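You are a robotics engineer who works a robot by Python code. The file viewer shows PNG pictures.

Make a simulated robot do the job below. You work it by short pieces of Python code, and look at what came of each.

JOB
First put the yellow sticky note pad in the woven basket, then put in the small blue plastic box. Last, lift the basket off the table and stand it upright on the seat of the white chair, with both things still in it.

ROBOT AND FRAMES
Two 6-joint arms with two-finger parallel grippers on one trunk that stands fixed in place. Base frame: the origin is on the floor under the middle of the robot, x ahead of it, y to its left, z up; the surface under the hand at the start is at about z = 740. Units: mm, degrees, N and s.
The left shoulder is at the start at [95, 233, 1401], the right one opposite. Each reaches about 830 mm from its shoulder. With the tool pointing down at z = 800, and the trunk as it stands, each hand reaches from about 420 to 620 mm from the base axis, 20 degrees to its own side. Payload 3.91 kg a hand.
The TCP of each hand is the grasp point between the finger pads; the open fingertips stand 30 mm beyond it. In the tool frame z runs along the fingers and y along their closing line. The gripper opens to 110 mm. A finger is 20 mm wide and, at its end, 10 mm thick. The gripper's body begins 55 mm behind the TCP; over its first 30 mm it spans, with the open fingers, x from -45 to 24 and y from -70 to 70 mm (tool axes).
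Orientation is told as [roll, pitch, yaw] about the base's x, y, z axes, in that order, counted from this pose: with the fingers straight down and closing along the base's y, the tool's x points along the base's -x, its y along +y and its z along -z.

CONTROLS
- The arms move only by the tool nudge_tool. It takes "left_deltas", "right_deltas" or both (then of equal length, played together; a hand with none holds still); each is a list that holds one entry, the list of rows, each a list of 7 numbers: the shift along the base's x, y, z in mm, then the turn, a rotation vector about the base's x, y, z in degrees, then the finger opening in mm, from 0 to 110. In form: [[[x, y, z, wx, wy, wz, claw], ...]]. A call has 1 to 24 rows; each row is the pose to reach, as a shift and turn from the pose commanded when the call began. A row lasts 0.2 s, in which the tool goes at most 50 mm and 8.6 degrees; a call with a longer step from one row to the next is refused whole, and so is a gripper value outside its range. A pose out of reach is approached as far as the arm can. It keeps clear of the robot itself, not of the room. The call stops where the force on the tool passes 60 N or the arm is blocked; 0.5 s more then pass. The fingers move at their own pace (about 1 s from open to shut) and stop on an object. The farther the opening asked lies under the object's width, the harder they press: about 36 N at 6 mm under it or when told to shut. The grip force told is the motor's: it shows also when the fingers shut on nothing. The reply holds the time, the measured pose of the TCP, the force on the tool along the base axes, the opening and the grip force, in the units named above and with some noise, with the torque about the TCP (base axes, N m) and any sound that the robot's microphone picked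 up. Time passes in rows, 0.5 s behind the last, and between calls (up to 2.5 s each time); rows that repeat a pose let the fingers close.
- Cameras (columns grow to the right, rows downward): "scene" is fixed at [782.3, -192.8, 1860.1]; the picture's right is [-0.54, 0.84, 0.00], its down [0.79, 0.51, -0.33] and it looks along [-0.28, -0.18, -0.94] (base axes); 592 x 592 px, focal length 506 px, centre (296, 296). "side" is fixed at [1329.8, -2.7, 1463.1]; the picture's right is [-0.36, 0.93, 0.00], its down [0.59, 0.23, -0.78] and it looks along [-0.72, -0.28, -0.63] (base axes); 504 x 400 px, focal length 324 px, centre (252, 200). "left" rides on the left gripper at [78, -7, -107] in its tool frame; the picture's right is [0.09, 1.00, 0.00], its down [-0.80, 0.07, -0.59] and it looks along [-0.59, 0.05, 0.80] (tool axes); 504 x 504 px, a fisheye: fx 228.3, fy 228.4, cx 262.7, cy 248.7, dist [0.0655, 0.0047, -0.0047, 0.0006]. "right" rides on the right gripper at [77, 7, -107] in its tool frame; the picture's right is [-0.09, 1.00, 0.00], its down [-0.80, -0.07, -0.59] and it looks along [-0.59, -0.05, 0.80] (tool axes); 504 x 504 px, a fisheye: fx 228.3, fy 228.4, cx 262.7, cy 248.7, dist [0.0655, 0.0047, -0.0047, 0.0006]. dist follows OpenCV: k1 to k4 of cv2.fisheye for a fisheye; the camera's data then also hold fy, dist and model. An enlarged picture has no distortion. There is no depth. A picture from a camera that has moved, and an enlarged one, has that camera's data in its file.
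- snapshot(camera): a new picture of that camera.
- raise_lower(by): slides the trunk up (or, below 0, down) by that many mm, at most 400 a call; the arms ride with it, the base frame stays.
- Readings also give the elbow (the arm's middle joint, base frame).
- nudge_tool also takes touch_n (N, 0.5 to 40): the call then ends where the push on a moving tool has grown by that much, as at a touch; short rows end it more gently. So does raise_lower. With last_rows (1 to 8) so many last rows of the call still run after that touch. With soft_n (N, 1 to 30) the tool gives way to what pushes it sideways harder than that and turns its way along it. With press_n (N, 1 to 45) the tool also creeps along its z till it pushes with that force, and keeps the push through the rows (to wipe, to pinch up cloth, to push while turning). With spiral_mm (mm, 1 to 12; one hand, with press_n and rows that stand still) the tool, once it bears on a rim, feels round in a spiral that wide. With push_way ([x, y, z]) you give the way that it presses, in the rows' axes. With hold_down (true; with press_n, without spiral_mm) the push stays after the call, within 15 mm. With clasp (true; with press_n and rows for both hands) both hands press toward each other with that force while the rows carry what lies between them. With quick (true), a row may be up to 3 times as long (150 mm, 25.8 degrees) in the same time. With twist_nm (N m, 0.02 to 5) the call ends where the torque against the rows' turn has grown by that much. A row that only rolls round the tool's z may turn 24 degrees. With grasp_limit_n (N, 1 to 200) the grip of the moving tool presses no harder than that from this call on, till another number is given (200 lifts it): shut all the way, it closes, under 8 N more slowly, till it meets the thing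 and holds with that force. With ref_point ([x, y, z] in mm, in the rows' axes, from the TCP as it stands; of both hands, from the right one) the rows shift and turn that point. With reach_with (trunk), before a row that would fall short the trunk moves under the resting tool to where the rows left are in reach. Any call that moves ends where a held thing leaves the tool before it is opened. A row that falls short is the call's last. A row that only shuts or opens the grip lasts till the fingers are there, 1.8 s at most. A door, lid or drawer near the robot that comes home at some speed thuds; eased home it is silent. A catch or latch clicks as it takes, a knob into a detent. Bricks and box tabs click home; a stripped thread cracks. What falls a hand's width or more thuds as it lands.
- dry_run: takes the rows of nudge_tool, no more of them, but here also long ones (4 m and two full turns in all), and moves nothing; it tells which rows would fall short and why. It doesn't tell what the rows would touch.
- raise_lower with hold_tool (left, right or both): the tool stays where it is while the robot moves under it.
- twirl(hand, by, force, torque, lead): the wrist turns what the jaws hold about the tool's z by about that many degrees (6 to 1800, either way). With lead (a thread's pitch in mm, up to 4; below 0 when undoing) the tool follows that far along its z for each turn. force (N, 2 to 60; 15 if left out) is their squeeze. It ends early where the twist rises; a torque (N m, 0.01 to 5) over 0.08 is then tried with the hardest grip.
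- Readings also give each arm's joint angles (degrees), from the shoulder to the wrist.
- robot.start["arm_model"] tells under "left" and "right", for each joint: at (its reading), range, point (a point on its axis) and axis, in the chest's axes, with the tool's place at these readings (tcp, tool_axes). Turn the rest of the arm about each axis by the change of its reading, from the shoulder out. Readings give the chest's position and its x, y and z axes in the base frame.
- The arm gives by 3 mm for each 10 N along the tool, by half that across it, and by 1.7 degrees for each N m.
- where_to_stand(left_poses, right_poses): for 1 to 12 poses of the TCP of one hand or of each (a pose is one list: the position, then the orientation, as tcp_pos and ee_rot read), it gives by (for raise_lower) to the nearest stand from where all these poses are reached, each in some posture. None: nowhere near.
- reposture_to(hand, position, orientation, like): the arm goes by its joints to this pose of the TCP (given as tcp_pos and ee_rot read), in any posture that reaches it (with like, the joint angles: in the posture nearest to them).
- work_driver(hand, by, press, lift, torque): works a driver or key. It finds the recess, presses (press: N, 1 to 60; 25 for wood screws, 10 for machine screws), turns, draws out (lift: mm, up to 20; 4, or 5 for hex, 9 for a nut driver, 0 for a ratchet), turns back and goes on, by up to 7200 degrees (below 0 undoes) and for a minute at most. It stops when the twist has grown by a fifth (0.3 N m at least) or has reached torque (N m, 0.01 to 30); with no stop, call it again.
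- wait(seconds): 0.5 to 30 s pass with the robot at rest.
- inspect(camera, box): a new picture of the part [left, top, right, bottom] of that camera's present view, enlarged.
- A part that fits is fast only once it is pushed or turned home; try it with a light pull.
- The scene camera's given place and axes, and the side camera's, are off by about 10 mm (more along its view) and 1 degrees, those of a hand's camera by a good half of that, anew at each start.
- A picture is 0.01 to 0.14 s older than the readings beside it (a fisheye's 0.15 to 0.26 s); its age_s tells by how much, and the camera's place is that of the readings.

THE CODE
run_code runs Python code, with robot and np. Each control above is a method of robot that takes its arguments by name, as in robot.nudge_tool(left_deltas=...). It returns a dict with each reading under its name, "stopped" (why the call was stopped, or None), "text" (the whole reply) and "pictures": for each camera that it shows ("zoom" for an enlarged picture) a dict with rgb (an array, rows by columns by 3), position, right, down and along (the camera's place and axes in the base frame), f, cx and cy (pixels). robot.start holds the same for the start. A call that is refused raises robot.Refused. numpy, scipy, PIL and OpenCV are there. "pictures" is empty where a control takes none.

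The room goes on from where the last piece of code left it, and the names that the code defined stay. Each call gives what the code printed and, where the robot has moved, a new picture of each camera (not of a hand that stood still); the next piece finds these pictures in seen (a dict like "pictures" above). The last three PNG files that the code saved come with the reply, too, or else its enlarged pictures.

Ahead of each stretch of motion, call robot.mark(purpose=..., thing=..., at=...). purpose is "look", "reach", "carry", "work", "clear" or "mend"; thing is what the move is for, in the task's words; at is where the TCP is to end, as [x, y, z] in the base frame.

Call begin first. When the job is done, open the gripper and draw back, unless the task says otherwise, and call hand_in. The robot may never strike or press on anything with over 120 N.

Request:
begin()

```text
The code runs in /workdir/runs/start0.
t: 0.0
left_tcp_pos: [598.5, -99.1, 1096.2]
left_ee_rot: [0.0, 0.1, 0.2]
left_ft_force: [-0.1, 0.5, -0.9]
left_torque: [-0.01, 0.0, -0.01]
left_grip_width: 110.0
left_gripper_force: 0.0
left_joint angles: [62.3, -23.1, 0.0, 44.3, -4.5, -103.4, 31.6]
left_elbow: [349.7, 52.6, 1239.4]
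right_tcp_pos: [346.6, -427.0, 1179.2]
right_ee_rot: [-0.1, 0.0, 0.0]
right_ft_force: [-0.5, 0.2, 0.6]
right_torque: [0.02, -0.04, -0.01]
right_grip_width: 110.0
right_gripper_force: 0.0
right_joint angles: [-31.7, 129.3, 0.0, 125.8, 104.3, -41.5, 32.6]
right_elbow: [166.3, -511.8, 1586.5]
trunk travel left (down, up): [-887.0, 53.0]
chest position: [5.2, -3.6, 1391.4]
chest axes: [[1.0, 0.0, -0.0039], [0.0, 1.0, 0.0027], [0.0039, -0.0027, 1.0]]
at 0 s; pictures: scene, right, left, side
```

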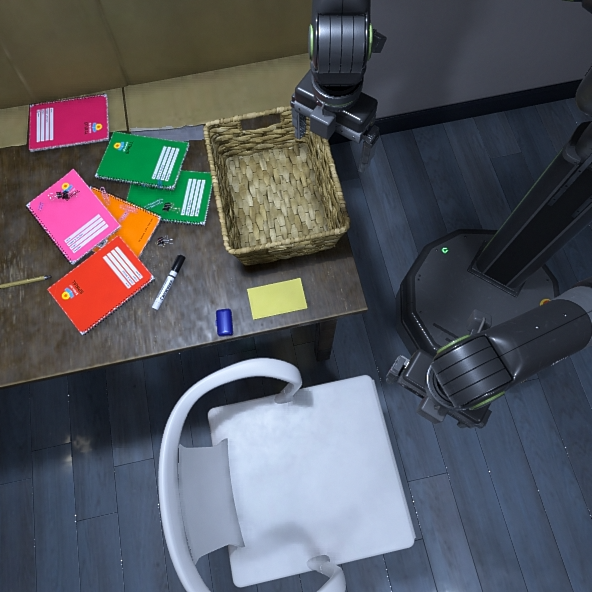

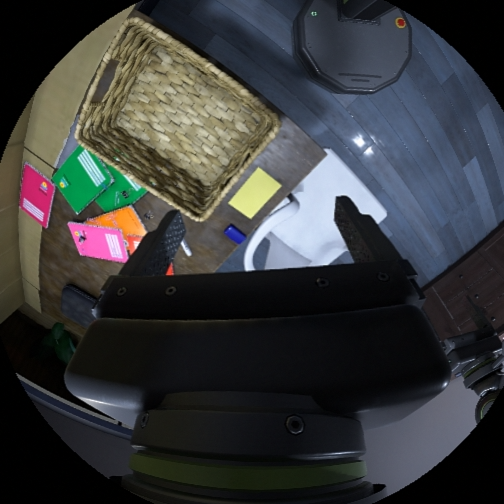

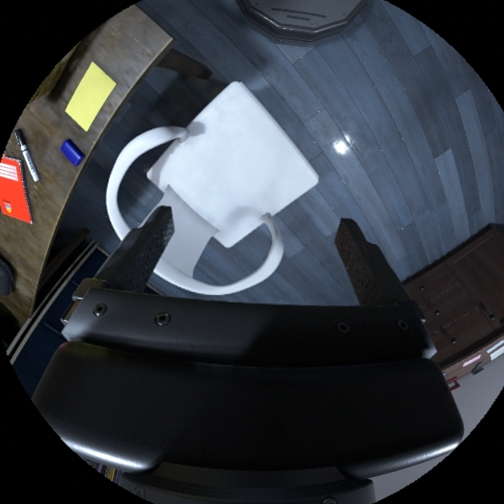

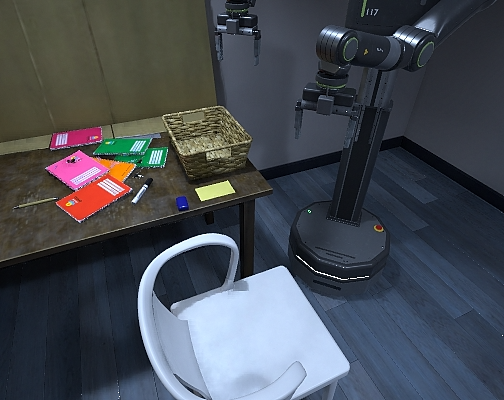

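```python
from PIL import Image
import cv2, json
S=robot.start
print(S.keys())
for k,p in S['pictures'].items():
    print(k,{a:(b if a!='rgb' else b.shape) for a,b in p.items()})
print(json.dumps(S['arm_model'],default=str))
Z={}
def zoom(cam,box,name):
    r=robot.inspect(camera=cam,box=box)
    p=r['pictures']['zoom']; Z[name]=p
    Image.fromarray(p['rgb']).save(name+'.png')
    print(name,{a:(b if a!='rgb' else b.shape) for a,b in p.items()})
    return p
zoom('scene',[185,90,375,280],'sc_basket')
zoom('side',[150,90,270,210],'sd_basket')
zoom('scene',[205,250,320,365],'sc_pad')
```

```text
dict_keys(['stopped', 'text', 't', 'left_tcp_pos', 'left_ee_rot', 'left_ft_force', 'left_torque', 'left_grip_width', 'left_gripper_force', 'left_joint angles', 'left_elbow', 'right_tcp_pos', 'right_ee_rot', 'right_ft_force', 'right_torque', 'right_grip_width', 'right_gripper_force', 'right_joint angles', 'right_elbow', 'trunk travel left (down, up)', 'chest position', 'chest axes', 'pictures', 'arm_model'])
scene {'position': array([ 782.3, -192.8, 1860.1]), 'right': array([-0.5446,  0.8387,  0.    ]), 'down': array([ 0.7919,  0.5142, -0.3296]), 'along': array([-0.2764, -0.1795, -0.9441]), 'f': 505.6, 'cx': 296.0, 'cy': 296.0, 'age_s': 0.029, 'rgb': (592, 592, 3)}
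right {'position': array([ 270. , -422.4, 1285.6]), 'right': array([ 8.720e-02,  9.962e-01, -5.000e-04]), 'down': array([ 0.8011, -0.0698,  0.5945]), 'along': array([ 0.5922, -0.0523, -0.8041]), 'f': 228.3, 'cx': 262.7, 'cy': 248.7, 'fy': 228.4, 'dist': array([ 0.0655,  0.0047, -0.0047,  0.0006]), 'model': 'fisheye', 'age_s': 0.166, 'rgb': (504, 504, 3)}
left {'position': array([ 523.8, -106.5, 1203.2]), 'right': array([-0.09  ,  0.9959,  0.0013]), 'down': array([0.8026, 0.0717, 0.5922]), 'along': array([ 0.5897,  0.0544, -0.8058]), 'f': 228.3, 'cx': 262.7, 'cy': 248.7, 'fy': 228.4, 'dist': array([ 0.0655,  0.0047, -0.0047,  0.0006]), 'model': 'fisheye', 'age_s': 0.159, 'rgb': (504, 504, 3)}
side {'position': array([1329.8,   -2.7, 1463.1]), 'right': array([-0.3572,  0.934 ,  0.    ]), 'down': array([ 0.5888,  0.2252, -0.7762]), 'along': array([-0.725 , -0.2773, -0.6304]), 'f': 323.8, 'cx': 252.0, 'cy': 200.0, 'age_s': 0.042, 'rgb': (400, 504, 3)}
{"left": {"at": [62.26, -23.07, 0.0, 44.32, -4.54, -103.43, 31.64], "range": [[-66.0, 170.0], [-23.0, 147.0], [0.0, 0.0], [2.0, 144.0], [-164.0, 164.0], [-115.0, 115.0], [-172.0, 172.0]], "point": [[74.6, 168.7, 0.0], [89.9, 236.5, 8.9], [163.9, 184.2, -44.1], [345.9, 57.7, -150.5], [425.9, 6.7, -147.6], [589.1, -93.4, -100.3], [589.4, -93.7, -155.3]], "axis": [[0.001, -0.9696, -0.2448], [0.4621, -0.2167, 0.86], [0.0, 0.0, 0.0], [-0.5378, -0.8395, 0.0775], [-0.8273, 0.5079, -0.2399], [-0.5233, -0.8521, 0.0006], [-0.0064, 0.0046, 1.0]], "slides": [false, false, false, false, false, false, false], "tcp": [590.3, -94.3, -290.3], "tool_axes": [[-1.0, -0.0015, -0.0063], [-0.0014, 1.0, -0.0046], [0.0064, -0.0046, -1.0]]}, "right": {"at": [-31.65, 129.33, 0.0, 125.77, 104.3, -41.53, 32.61], "range": [[-66.0, 170.0], [-23.0, 147.0], [0.0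, 0.0], [2.0, 144.0], [-164.0, 164.0], [-115.0, 115.0], [-172.0, 172.0]], "point": [[74.6, -161.2, 0.9], [65.5, -230.6, 3.6], [88.6, -313.3, 64.0], [159.4, -508.8, 195.0], [225.3, -490.3, 129.2], [336.5, -420.5, -17.9], [336.9, -420.8, -72.9]], "axis": [[-0.001, -0.9682, 0.25], [-0.8532, 0.1312, 0.5048], [0.0, 0.0, 0.0], [0.473, 0.6022, 0.6431], [0.564, 0.3538, -0.7462], [0.539, -0.8422, 0.008], [0.0075, -0.0047, -1.0]], "slides": [false, false, false, false, false, false, false], "tcp": [337.9, -421.4, -207.9], "tool_axes": [[-1.0, -0.0002, -0.0075], [-0.0001, 1.0, -0.0047], [0.0075, -0.0047, -1.0]]}}
sc_basket {'position': array([ 782.3, -192.8, 1860.1]), 'right': array([-0.5446,  0.8387,  0.    ]), 'down': array([ 0.7919,  0.5142, -0.3296]), 'along': array([-0.2764, -0.1795, -0.9441]), 'f': 1575.2, 'cx': 345.9, 'cy': 641.9, 'age_s': 0.029, 'rgb': (592, 592, 3)}
sd_basket {'position': array([1329.8,   -2.7, 1463.1]), 'right': array([-0.3572,  0.934 ,  0.    ]), 'down': array([ 0.5888,  0.2252, -0.7762]), 'along': array([-0.725 , -0.2773, -0.6304]), 'f': 1079.3, 'cx': 392.0, 'cy': 366.7, 'age_s': 0.042, 'rgb': (400, 504, 3)}
sc_pad {'position': array([ 782.3, -192.8, 1860.1]), 'right': array([-0.5446,  0.8387,  0.    ]), 'down': array([ 0.7919,  0.5142, -0.3296]), 'along': array([-0.2764, -0.1795, -0.9441]), 'f': 2602.5, 'cx': 468.5, 'cy': 236.8, 'age_s': 0.029, 'rgb': (592, 592, 3)}
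at 0 s; pictures: sc_basket.png, sd_basket.png, sc_pad.png
```

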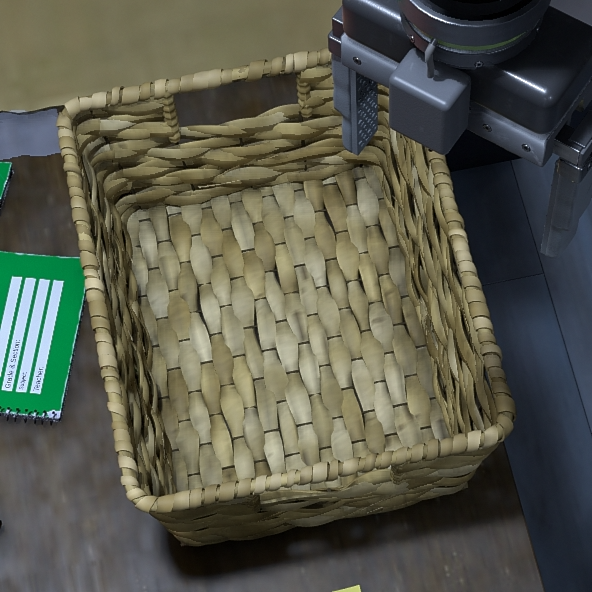

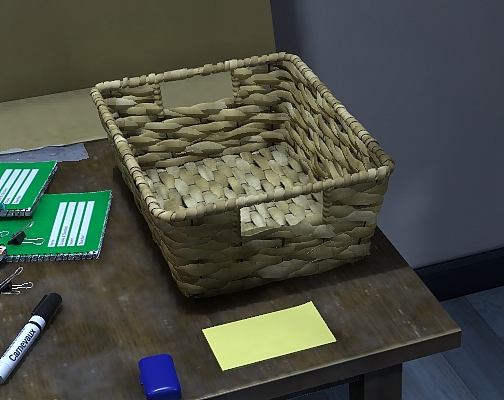

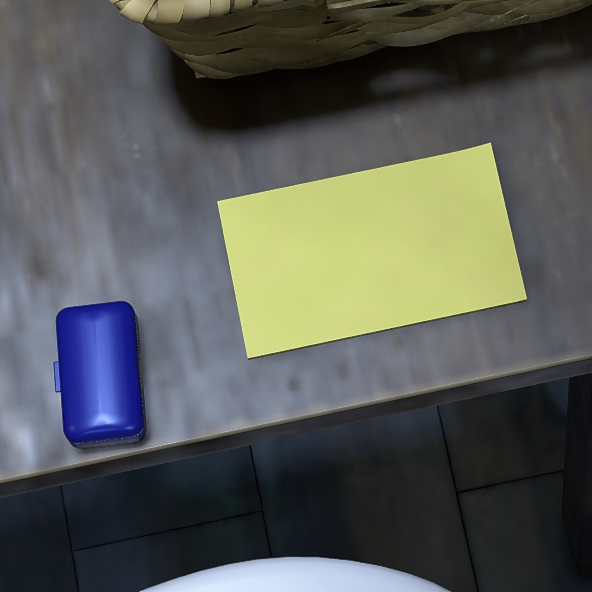

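```python
zoom('side',[168,165,248,229],'sd_pad')
zoom('left',[40,50,160,180],'l_pad')
zoom('right',[210,155,300,250],'r_pad')
```

```text
sd_pad {'position': array([1329.8,   -2.7, 1463.1]), 'right': array([-0.3572,  0.934 ,  0.    ]), 'down': array([ 0.5888,  0.2252, -0.7762]), 'along': array([-0.725 , -0.2773, -0.6304]), 'f': 2023.7, 'cx': 527.0, 'cy': 218.8, 'age_s': 0.042, 'rgb': (400, 504, 3)}
l_pad {'position': array([ 523.8, -106.5, 1203.2]), 'right': array([-0.09  ,  0.9959,  0.0013]), 'down': array([0.8026, 0.0717, 0.5922]), 'along': array([ 0.5897,  0.0544, -0.8058]), 'f': 277.2, 'cx': 594.3, 'cy': 594.3, 'age_s': 0.159, 'rgb': (504, 504, 3)}
r_pad {'position': array([ 270. , -422.4, 1285.6]), 'right': array([ 8.720e-02,  9.962e-01, -5.000e-04]), 'down': array([ 0.8011, -0.0698,  0.5945]), 'along': array([ 0.5922, -0.0523, -0.8041]), 'f': 1139.8, 'cx': 293.2, 'cy': 497.1, 'age_s': 0.166, 'rgb': (504, 504, 3)}
at 0 s; pictures: sd_pad.png, l_pad.png, r_pad.png
```

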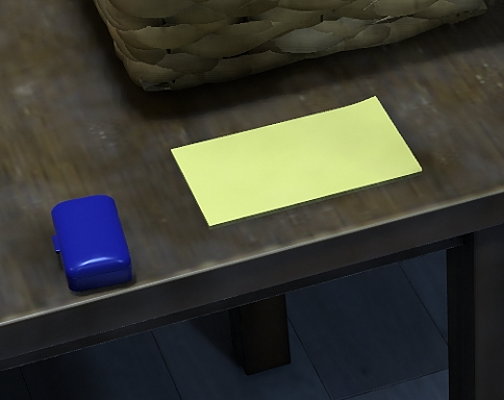

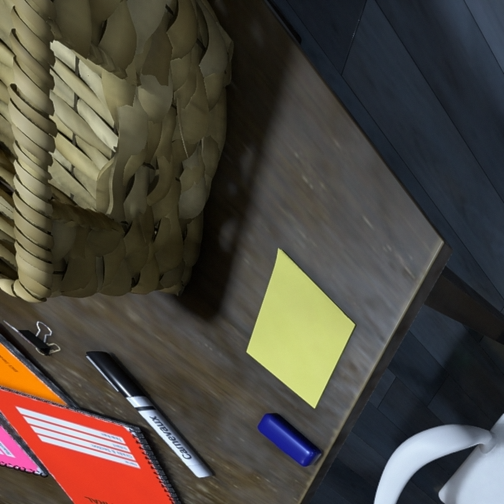

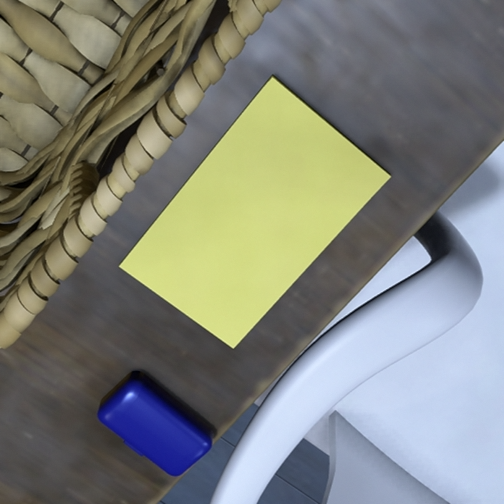

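```python
np.set_printoptions(precision=1,suppress=True)
def ray(p,u,v):
    if p.get('model')=='fisheye':
        K=np.array([[p['f'],0,p['cx']],[0,p['fy'],p['cy']],[0,0,1]])
        xd=(u-p['cx'])/p['f']; yd=(v-p['cy'])/p['fy']; rd=np.hypot(xd,yd); k=p['dist']; th=rd
        for i in range(30):
            th=rd/(1+k[0]*th**2+k[1]*th**4+k[2]*th**6+k[3]*th**8)
        d=np.array([np.sin(th)*xd/rd,np.sin(th)*yd/rd,np.cos(th)])
    else:
        d=np.array([(u-p['cx'])/p['f'],(v-p['cy'])/p['f'],1])
    d=d[0]*np.array(p['right'])+d[1]*np.array(p['down'])+d[2]*np.array(p['along'])
    return np.array(p['position'],float),d/np.linalg.norm(d)
def proj(p,X):
    d=np.array(X,float)-p['position']; c=np.array([d@p['right'],d@p['down'],d@p['along']])
    if p.get('model')=='fisheye':
        r=np.hypot(c[0],c[1]); th=np.arctan2(r,c[2]); k=p['dist']
        rd=th*(1+k[0]*th**2+k[1]*th**4+k[2]*th**6+k[3]*th**8)
        return np.array([p['cx']+p['f']*rd*c[0]/r,p['cy']+p['fy']*rd*c[1]/r])
    return np.array([p['cx']+p['f']*c[0]/c[2],p['cy']+p['f']*c[1]/c[2]])
def tri(obs):
    A=np.zeros((3,3));b=np.zeros(3);R=[]
    for p,u,v in obs:
        o,d=ray(p,u,v);M=np.eye(3)-np.outer(d,d);A+=M;b+=M@o;R.append((o,M))
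    X=np.linalg.solve(A,b)
    return X,np.array([np.linalg.norm(M@(X-o)) for o,M in R])
def onz(p,u,v,z):
    o,d=ray(p,u,v);return o+d*(z-o[2])/d[2]
pad={'A':dict(sc_pad=(217.5,201),sd_pad=(171,150),l_pad=(247,352),r_pad=(119,267)),
'B':dict(sc_pad=(491,143),sd_pad=(375.5,96),l_pad=(278,248),r_pad=(273,76)),
'C':dict(sc_pad=(526.5,299),sd_pad=(422.5,170.5),l_pad=(354,325),r_pad=(390,177)),
'D':dict(sc_pad=(248,358),sd_pad=(209.5,225.5),l_pad=(315,408),r_pad=(233.5,348.5))}
for k,o in pad.items():
    print(k,tri([(Z[c],*uv) for c,uv in o.items()]), tri([(Z[c],*o[c]) for c in ('l_pad','r_pad')]))
    for c,uv in o.items(): print('   ',c,onz(Z[c],*uv,745))
zoom('right',[60,0,290,230],'r_basket')
zoom('scene',[150,330,430,592],'sc_chair')
zoom('side',[125,220,360,400],'sd_chair')
```

```text
A (array([ 515.7, -527.3,  749.8]), array([21.2, 10. , 10.7,  6.7])) (array([ 519.9, -537.1,  743.8]), array([5.5, 5.5]))
    sc_pad [ 503.7 -510.2  745. ]
    sd_pad [ 518.8 -536.8  745. ]
    l_pad [ 524.1 -540.8  745. ]
    r_pad [ 514.  -533.8  745. ]
B (array([ 425.7, -438.8,  751.9]), array([22.4,  8.4, 11.2,  6.9])) (array([ 428.9, -448.2,  747.5]), array([4.6, 4.6]))
    sc_pad [ 411.9 -421.   745. ]
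    sd_pad [ 426.2 -447.   745. ]
    l_pad [ 431.9 -453.5  745. ]
    r_pad [ 425.6 -445.7  745. ]
C (array([ 479.1, -386. ,  748.2]), array([23. ,  7.7, 11.5,  7.8])) (array([ 483.2, -395.7,  743.3]), array([4.4, 4.4]))
    sc_pad [ 466.5 -366.8  745. ]
    sd_pad [ 484.1 -391.1  745. ]
    l_pad [ 486.7 -397.7  745. ]
    r_pad [ 478.5 -393.5  745. ]
D (array([ 568.5, -474.4,  748.1]), array([21.4,  9.7, 10.5,  7.2])) (array([ 573.5, -483.9,  741.7]), array([5.3, 5.3]))
    sc_pad [ 557.5 -456.2  745. ]
    sd_pad [ 573.1 -482.7  745. ]
    l_pad [ 577.4 -485.7  745. ]
    r_pad [ 566.3 -480.9  745. ]
r_basket {'position': array([ 270. , -422.4, 1285.6]), 'right': array([ 0.1,  1. , -0. ]), 'down': array([ 0.8, -0.1,  0.6]), 'along': array([ 0.6, -0.1, -0.8]), 'f': 216.9, 'cx': 464.9, 'cy': 464.9, 'age_s': 0.166, 'rgb': (504, 504, 3)}
sc_chair {'position': array([ 782.3, -192.8, 1860.1]), 'right': array([-0.5,  0.8,  0. ]), 'down': array([ 0.8,  0.5, -0.3]), 'along': array([-0.3, -0.2, -0.9]), 'f': 1068.9, 'cx': 308.7, 'cy': -33.8, 'age_s': 0.029, 'rgb': (592, 592, 3)}
sd_chair {'position': array([1329.8,   -2.7, 1463.1]), 'right': array([-0.4,  0.9,  0. ]), 'down': array([ 0.6,  0.2, -0.8]), 'along': array([-0.7, -0.3, -0.6]), 'f': 694.4, 'cx': 272.4, 'cy': -28.9, 'age_s': 0.042, 'rgb': (400, 504, 3)}
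at 0 s; pictures: r_basket.png, sc_chair.png, sd_chair.png
```

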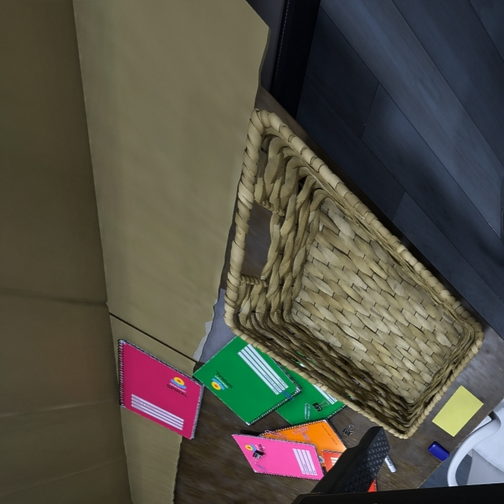

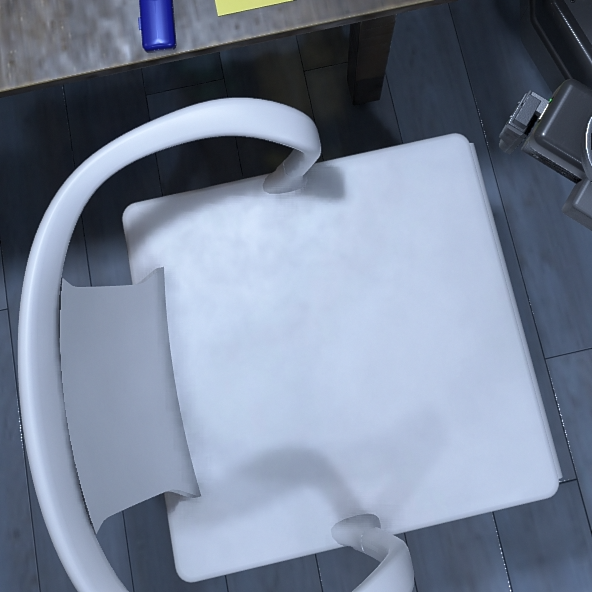

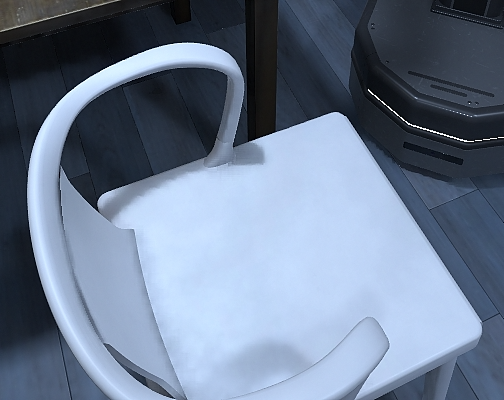

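```python
np.set_printoptions(precision=2,suppress=True)
def big(name,s=2):
    im=Image.fromarray(Z[name]['rgb']); im.resize((im.width*s,im.height*s),Image.BICUBIC).save(name+'.png')
zoom('right',[140,90,300,250],'r_b2')
zoom('left',[100,70,330,300],'l_chair')
zoom('right',[230,120,400,290],'r_chair')
```

```text
r_b2 {'position': array([ 270. , -422.4, 1285.6]), 'right': array([ 0.09,  1.  , -0.  ]), 'down': array([ 0.8 , -0.07,  0.59]), 'along': array([ 0.59, -0.05, -0.8 ]), 'f': 568.2, 'cx': 391.5, 'cy': 500.2, 'age_s': 0.166, 'rgb': (504, 504, 3)}
l_chair {'position': array([ 523.8, -106.5, 1203.2]), 'right': array([-0.09,  1.  ,  0.  ]), 'down': array([0.8 , 0.07, 0.59]), 'along': array([ 0.59,  0.05, -0.81]), 'f': 360.0, 'cx': 372.4, 'cy': 408.4, 'age_s': 0.159, 'rgb': (504, 504, 3)}
r_chair {'position': array([ 270. , -422.4, 1285.6]), 'right': array([ 0.09,  1.  , -0.  ]), 'down': array([ 0.8 , -0.07,  0.59]), 'along': array([ 0.59, -0.05, -0.8 ]), 'f': 562.5, 'cx': 88.5, 'cy': 389.5, 'age_s': 0.166, 'rgb': (504, 504, 3)}
at 0 s; pictures: r_b2.png, l_chair.png, r_chair.png
```

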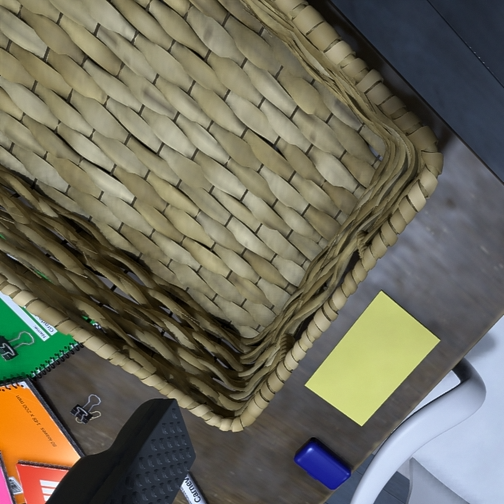

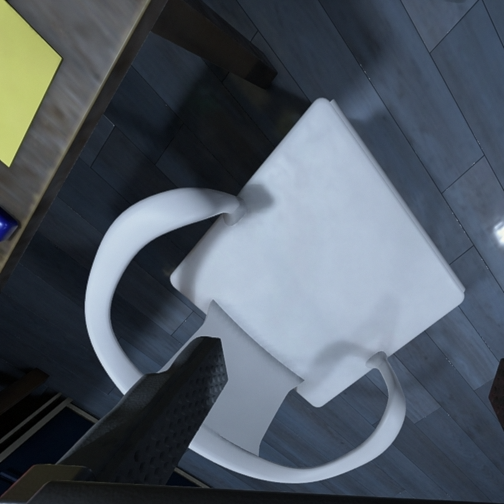

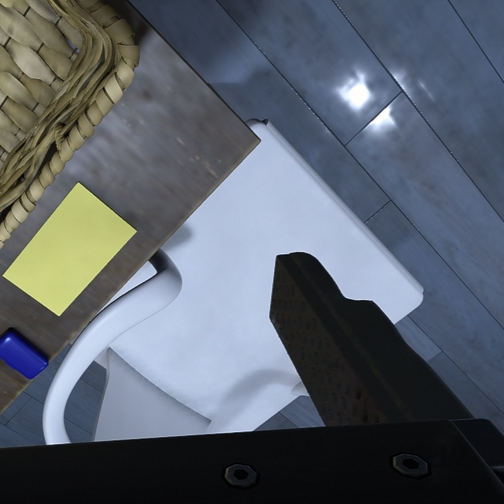

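```python
P0={k:dict(v) for k,v in S['pictures'].items()}
tiles={}
def mk_tiles(cam,step,x0,y0,x1,y1,asp=1.0):
    T=[]
    H,W=P0[cam]['rgb'].shape[:2]
    for x in range(x0,x1,step):
        for y in range(y0,y1,int(step*asp)):
            box=[max(x-6,0),max(y-6,0),min(x+step+6,W),min(y+int(step*asp)+6,H)]
            try:
                r=robot.inspect(camera=cam,box=box); T.append((box,r['pictures']['zoom']))
            except Exception as e: print(cam,box,e)
    return T
tiles['scene']=mk_tiles('scene',148,0,0,592,592)
tiles['side']=mk_tiles('side',100,0,80,500,400,0.8)
tiles['left']=mk_tiles('left',70,0,0,490,280)
tiles['right']=mk_tiles('right',70,0,0,490,280)
def projv(p,X):
    d=X-np.array(p['position']); c=np.stack([d@p['right'],d@p['down'],d@p['along']],-1)
    if p.get('model')=='fisheye':
        r=np.hypot(c[...,0],c[...,1])+1e-9; th=np.arctan2(r,c[...,2]); k=p['dist']
        rd=th*(1+k[0]*th**2+k[1]*th**4+k[2]*th**6+k[3]*th**8)
        return np.stack([p['cx']+p['f']*rd*c[...,0]/r,p['cy']+p['fy']*rd*c[...,1]/r],-1),c[...,2]
    return np.stack([p['cx']+p['f']*c[...,0]/c[...,2],p['cy']+p['f']*c[...,1]/c[...,2]],-1),c[...,2]
def withpose(p,q):
    r=dict(p)
    for k in('position','right','down','along'): r[k]=q[k]
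    return r
def grid(z,x0,x1,y0,y1,res):
    xs=np.arange(x0,x1,res);ys=np.arange(y0,y1,res)
    Y,X=np.meshgrid(ys,xs)
    return np.stack([X,Y,np.full_like(X,z,dtype=float)],-1).astype(float)
def ortho(cam,G,pose=None,T=None,base=None):
    base=base or P0[cam]; pose=pose or base; T=tiles[cam] if T is None else T
    uv0,zz=projv(withpose(base,pose),G)
    out=np.zeros(G.shape,np.uint8)
    for box,p in T:
        uv,zz=projv(withpose(p,pose),G); H,W=p['rgb'].shape[:2]
        m=(zz>0)&(uv[...,0]>1)&(uv[...,0]<W-1)&(uv[...,1]>1)&(uv[...,1]<H-1)&(uv0[...,0]>=box[0])&(uv0[...,0]<=box[2])&(uv0[...,1]>=box[1])&(uv0[...,1]<=box[3])
        if not m.any(): continue
        im=cv2.remap(p['rgb'],(uv[...,0]-.5).astype('f'),(uv[...,1]-.5).astype('f'),cv2.INTER_LINEAR)
        out[m]=im[m]
    return out
Gt=grid(745,100,800,-1050,-250,1.0)
O={c:ortho(c,Gt) for c in P0}
Image.fromarray(np.vstack([np.hstack([O['scene'],O['side']]),np.hstack([O['left'],O['right']])])).save('ot.png')
Gf=grid(0,-300,1300,-800,800,2.0)
Of={c:ortho(c,Gf) for c in P0}
Image.fromarray(np.vstack([np.hstack([Of['scene'],Of['side']]),np.hstack([Of['left'],Of['right']])])).save('of.png')
```

```text
at 0 s; pictures: ot.png, of.png
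```

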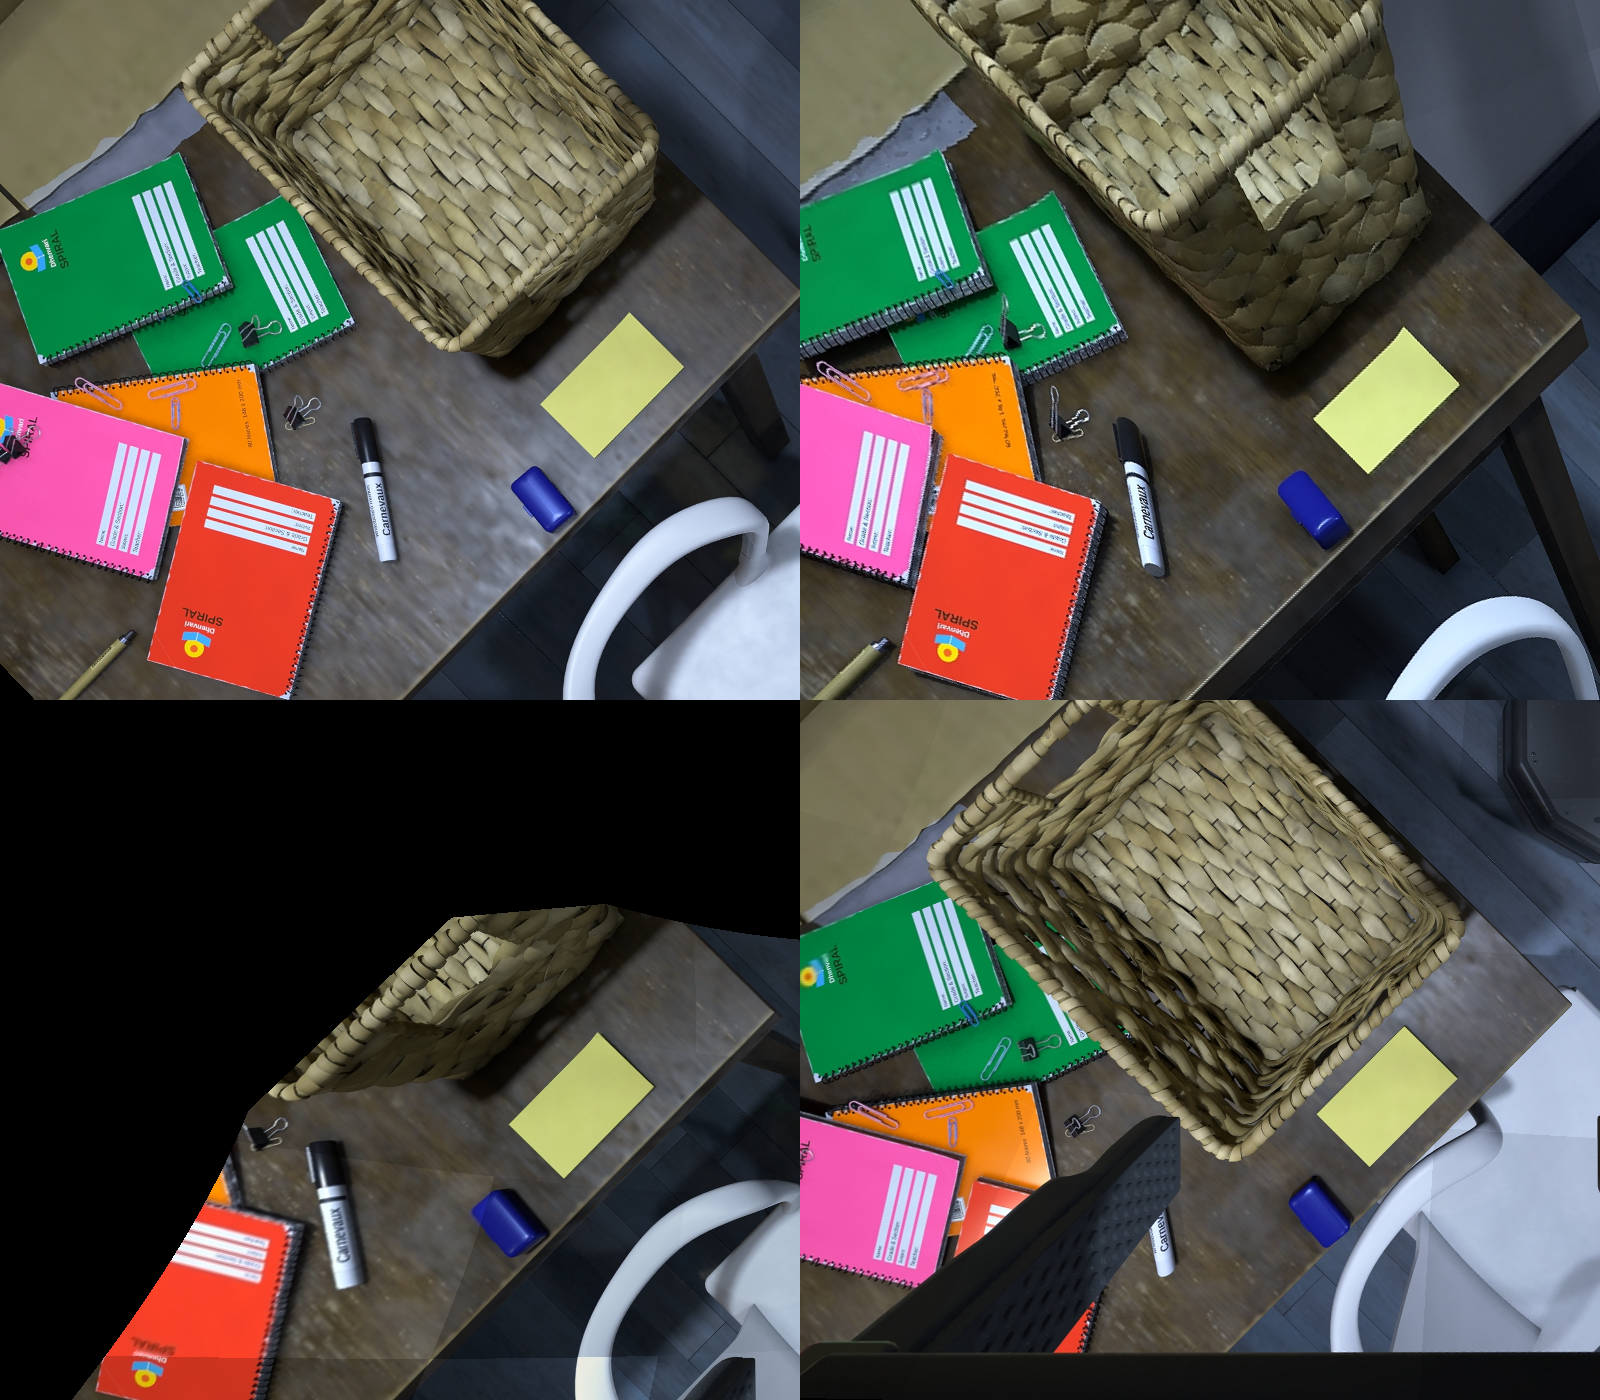

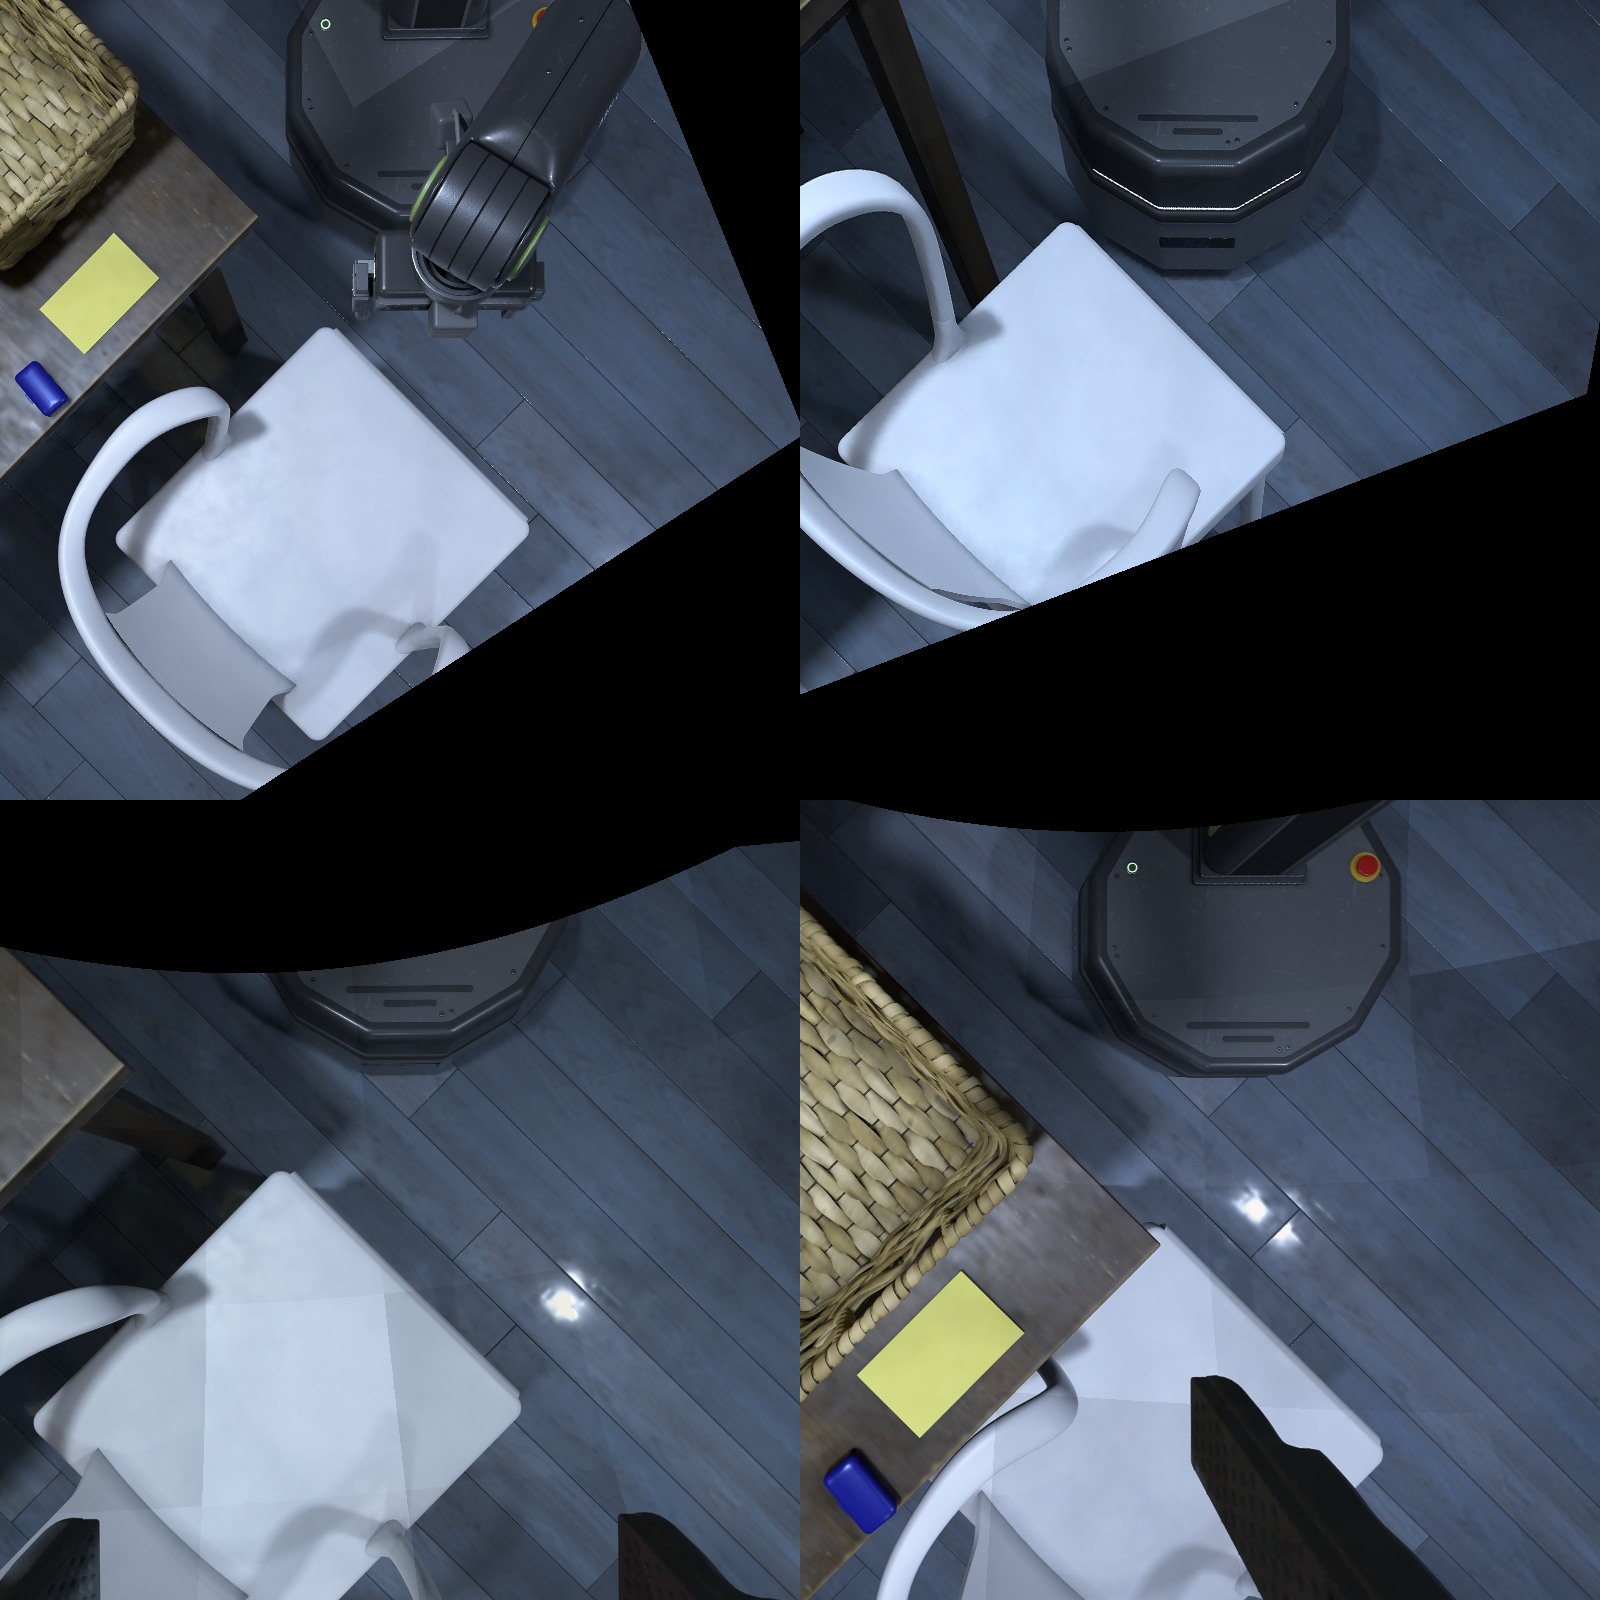

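```python
from scipy.spatial.transform import Rotation as Rot
from scipy.optimize import least_squares
cams=['scene','side','left','right']
def dirs_of(cam,X): 
    d=np.array(X,float)-P0[cam]['position']; return d/np.linalg.norm(d)
sift=cv2.SIFT_create(contrastThreshold=0.015)
clahe=cv2.createCLAHE(2.0,(8,8))
def matches(O,G,res,maxd):
    F={c:sift.detectAndCompute(clahe.apply(cv2.cvtColor(O[c],cv2.COLOR_RGB2GRAY)),None) for c in O}
    out=[]
    for i,a in enumerate(cams):
        for b in cams[i+1:]:
            mm=cv2.BFMatcher().knnMatch(F[a][1],F[b][1],k=2);n=0
            for m,m2 in mm:
                if m.distance<0.75*m2.distance:
                    pa=np.array(F[a][0][m.queryIdx].pt);pb=np.array(F[b][0][m.trainIdx].pt)
                    if np.linalg.norm(pa-pb)*res<maxd:
                        Xa=G[0,0]+[pa[1]*res,pa[0]*res,0];Xb=G[0,0]+[pb[1]*res,pb[0]*res,0]
                        out.append((a,b,dirs_of(a,Xa),dirs_of(b,Xb)));n+=1
            print(a,b,n)
    return out
M=matches(O,Gt,1,70)
Gb=grid(230,-250,350,-350,350,1.0); Ob={c:ortho(c,Gb) for c in P0}
M+=matches(Ob,Gb,1,90)
M+=matches(Of,Gf,2,100)
def fl(u,v): return np.array([-300+2*(v%800),-800+2*(u%800),0.])
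def tb(u,v): return np.array([100+(v%700),-1050+(u%800),745.])
man=[ # floor points
 (dict(scene=fl(523,399),side=fl(1311,418),left=fl(516,1325),right=fl(1313,1319)),0),
 (dict(scene=fl(475,446),left=fl(482,1358),right=fl(1279,1352)),0),
]
Image.fromarray(np.vstack([np.hstack([Ob['scene'],Ob['side']]),np.hstack([Ob['left'],Ob['right']])])).save('ob.png')
```

```text
scene side 152
scene left 34
scene right 199
side left 147
side right 135
left right 18
scene side 27
scene left 26
scene right 25
side left 22
side right 25
left right 29
scene side 68
scene left 78
scene right 52
side left 71
side right 55
left right 73
at 0 s; pictures: ob.png
```

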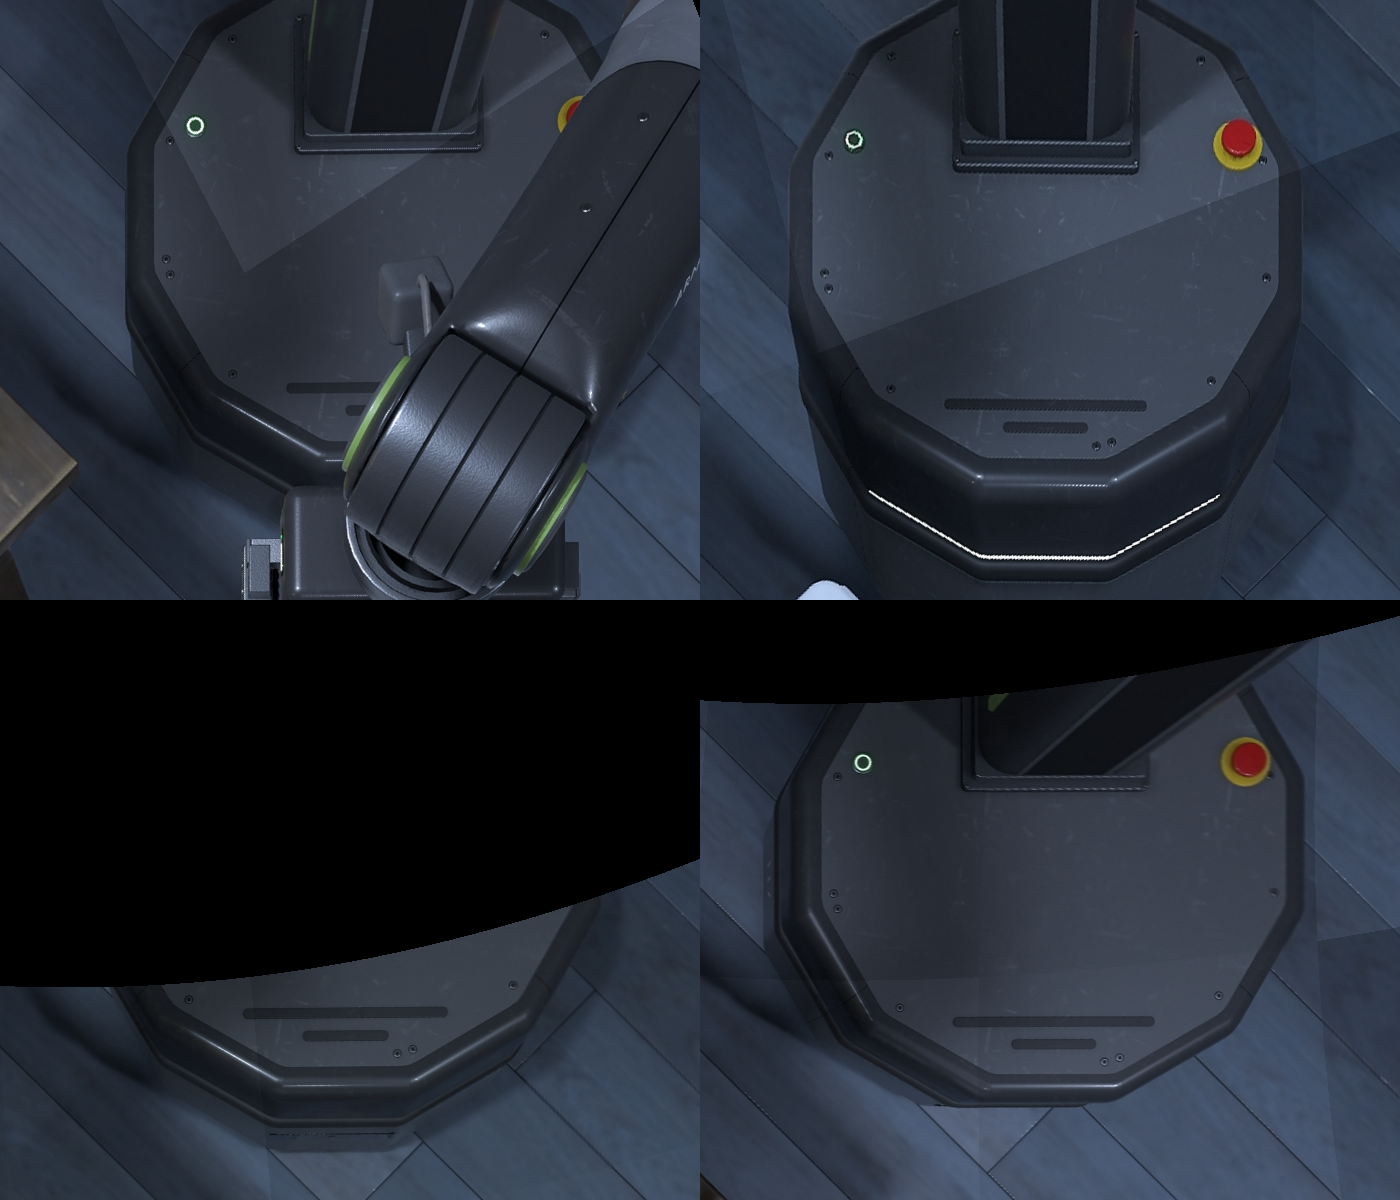

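```python
zoom('side',[200,0,290,72],'sd_rh')
zoom('side',[280,75,380,155],'sd_lh')
zoom('scene',[280,80,390,190],'sc_rh')
for n,h in(('sd_rh','right'),('sd_lh','left'),('sc_rh','right')):
    t=np.array(S[h+'_tcp_pos'])
    im=cv2.resize(Z[n]['rgb'],None,fx=2,fy=2,interpolation=cv2.INTER_CUBIC)
    im=(255*(im/255.)**0.6).astype(np.uint8)
    for sy in(-1,1):
        for sx in(-1,1):
            for yy in (55,65):
                uv=proj(Z[n],t+[sx*10,sy*yy,-30])*2; cv2.circle(im,tuple(int(a) for a in uv),2,(255,0,0),-1)
    Image.fromarray(im).save(n+'.png')
```

```text
sd_rh {'position': array([1329.8,   -2.7, 1463.1]), 'right': array([-0.36,  0.93,  0.  ]), 'down': array([ 0.59,  0.23, -0.78]), 'along': array([-0.72, -0.28, -0.63]), 'f': 1798.9, 'cx': 290.9, 'cy': 1111.1, 'age_s': 0.042, 'rgb': (400, 504, 3)}
sd_lh {'position': array([1329.8,   -2.7, 1463.1]), 'right': array([-0.36,  0.93,  0.  ]), 'down': array([ 0.59,  0.23, -0.78]), 'along': array([-0.72, -0.28, -0.63]), 'f': 1619.0, 'cx': -138.0, 'cy': 625.0, 'age_s': 0.042, 'rgb': (400, 504, 3)}
sc_rh {'position': array([ 782.3, -192.8, 1860.1]), 'right': array([-0.54,  0.84,  0.  ]), 'down': array([ 0.79,  0.51, -0.33]), 'along': array([-0.28, -0.18, -0.94]), 'f': 2720.8, 'cx': 86.1, 'cy': 1162.5, 'age_s': 0.029, 'rgb': (592, 592, 3)}
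at 0 s; pictures: sd_rh.png, sd_lh.png, sc_rh.png
```

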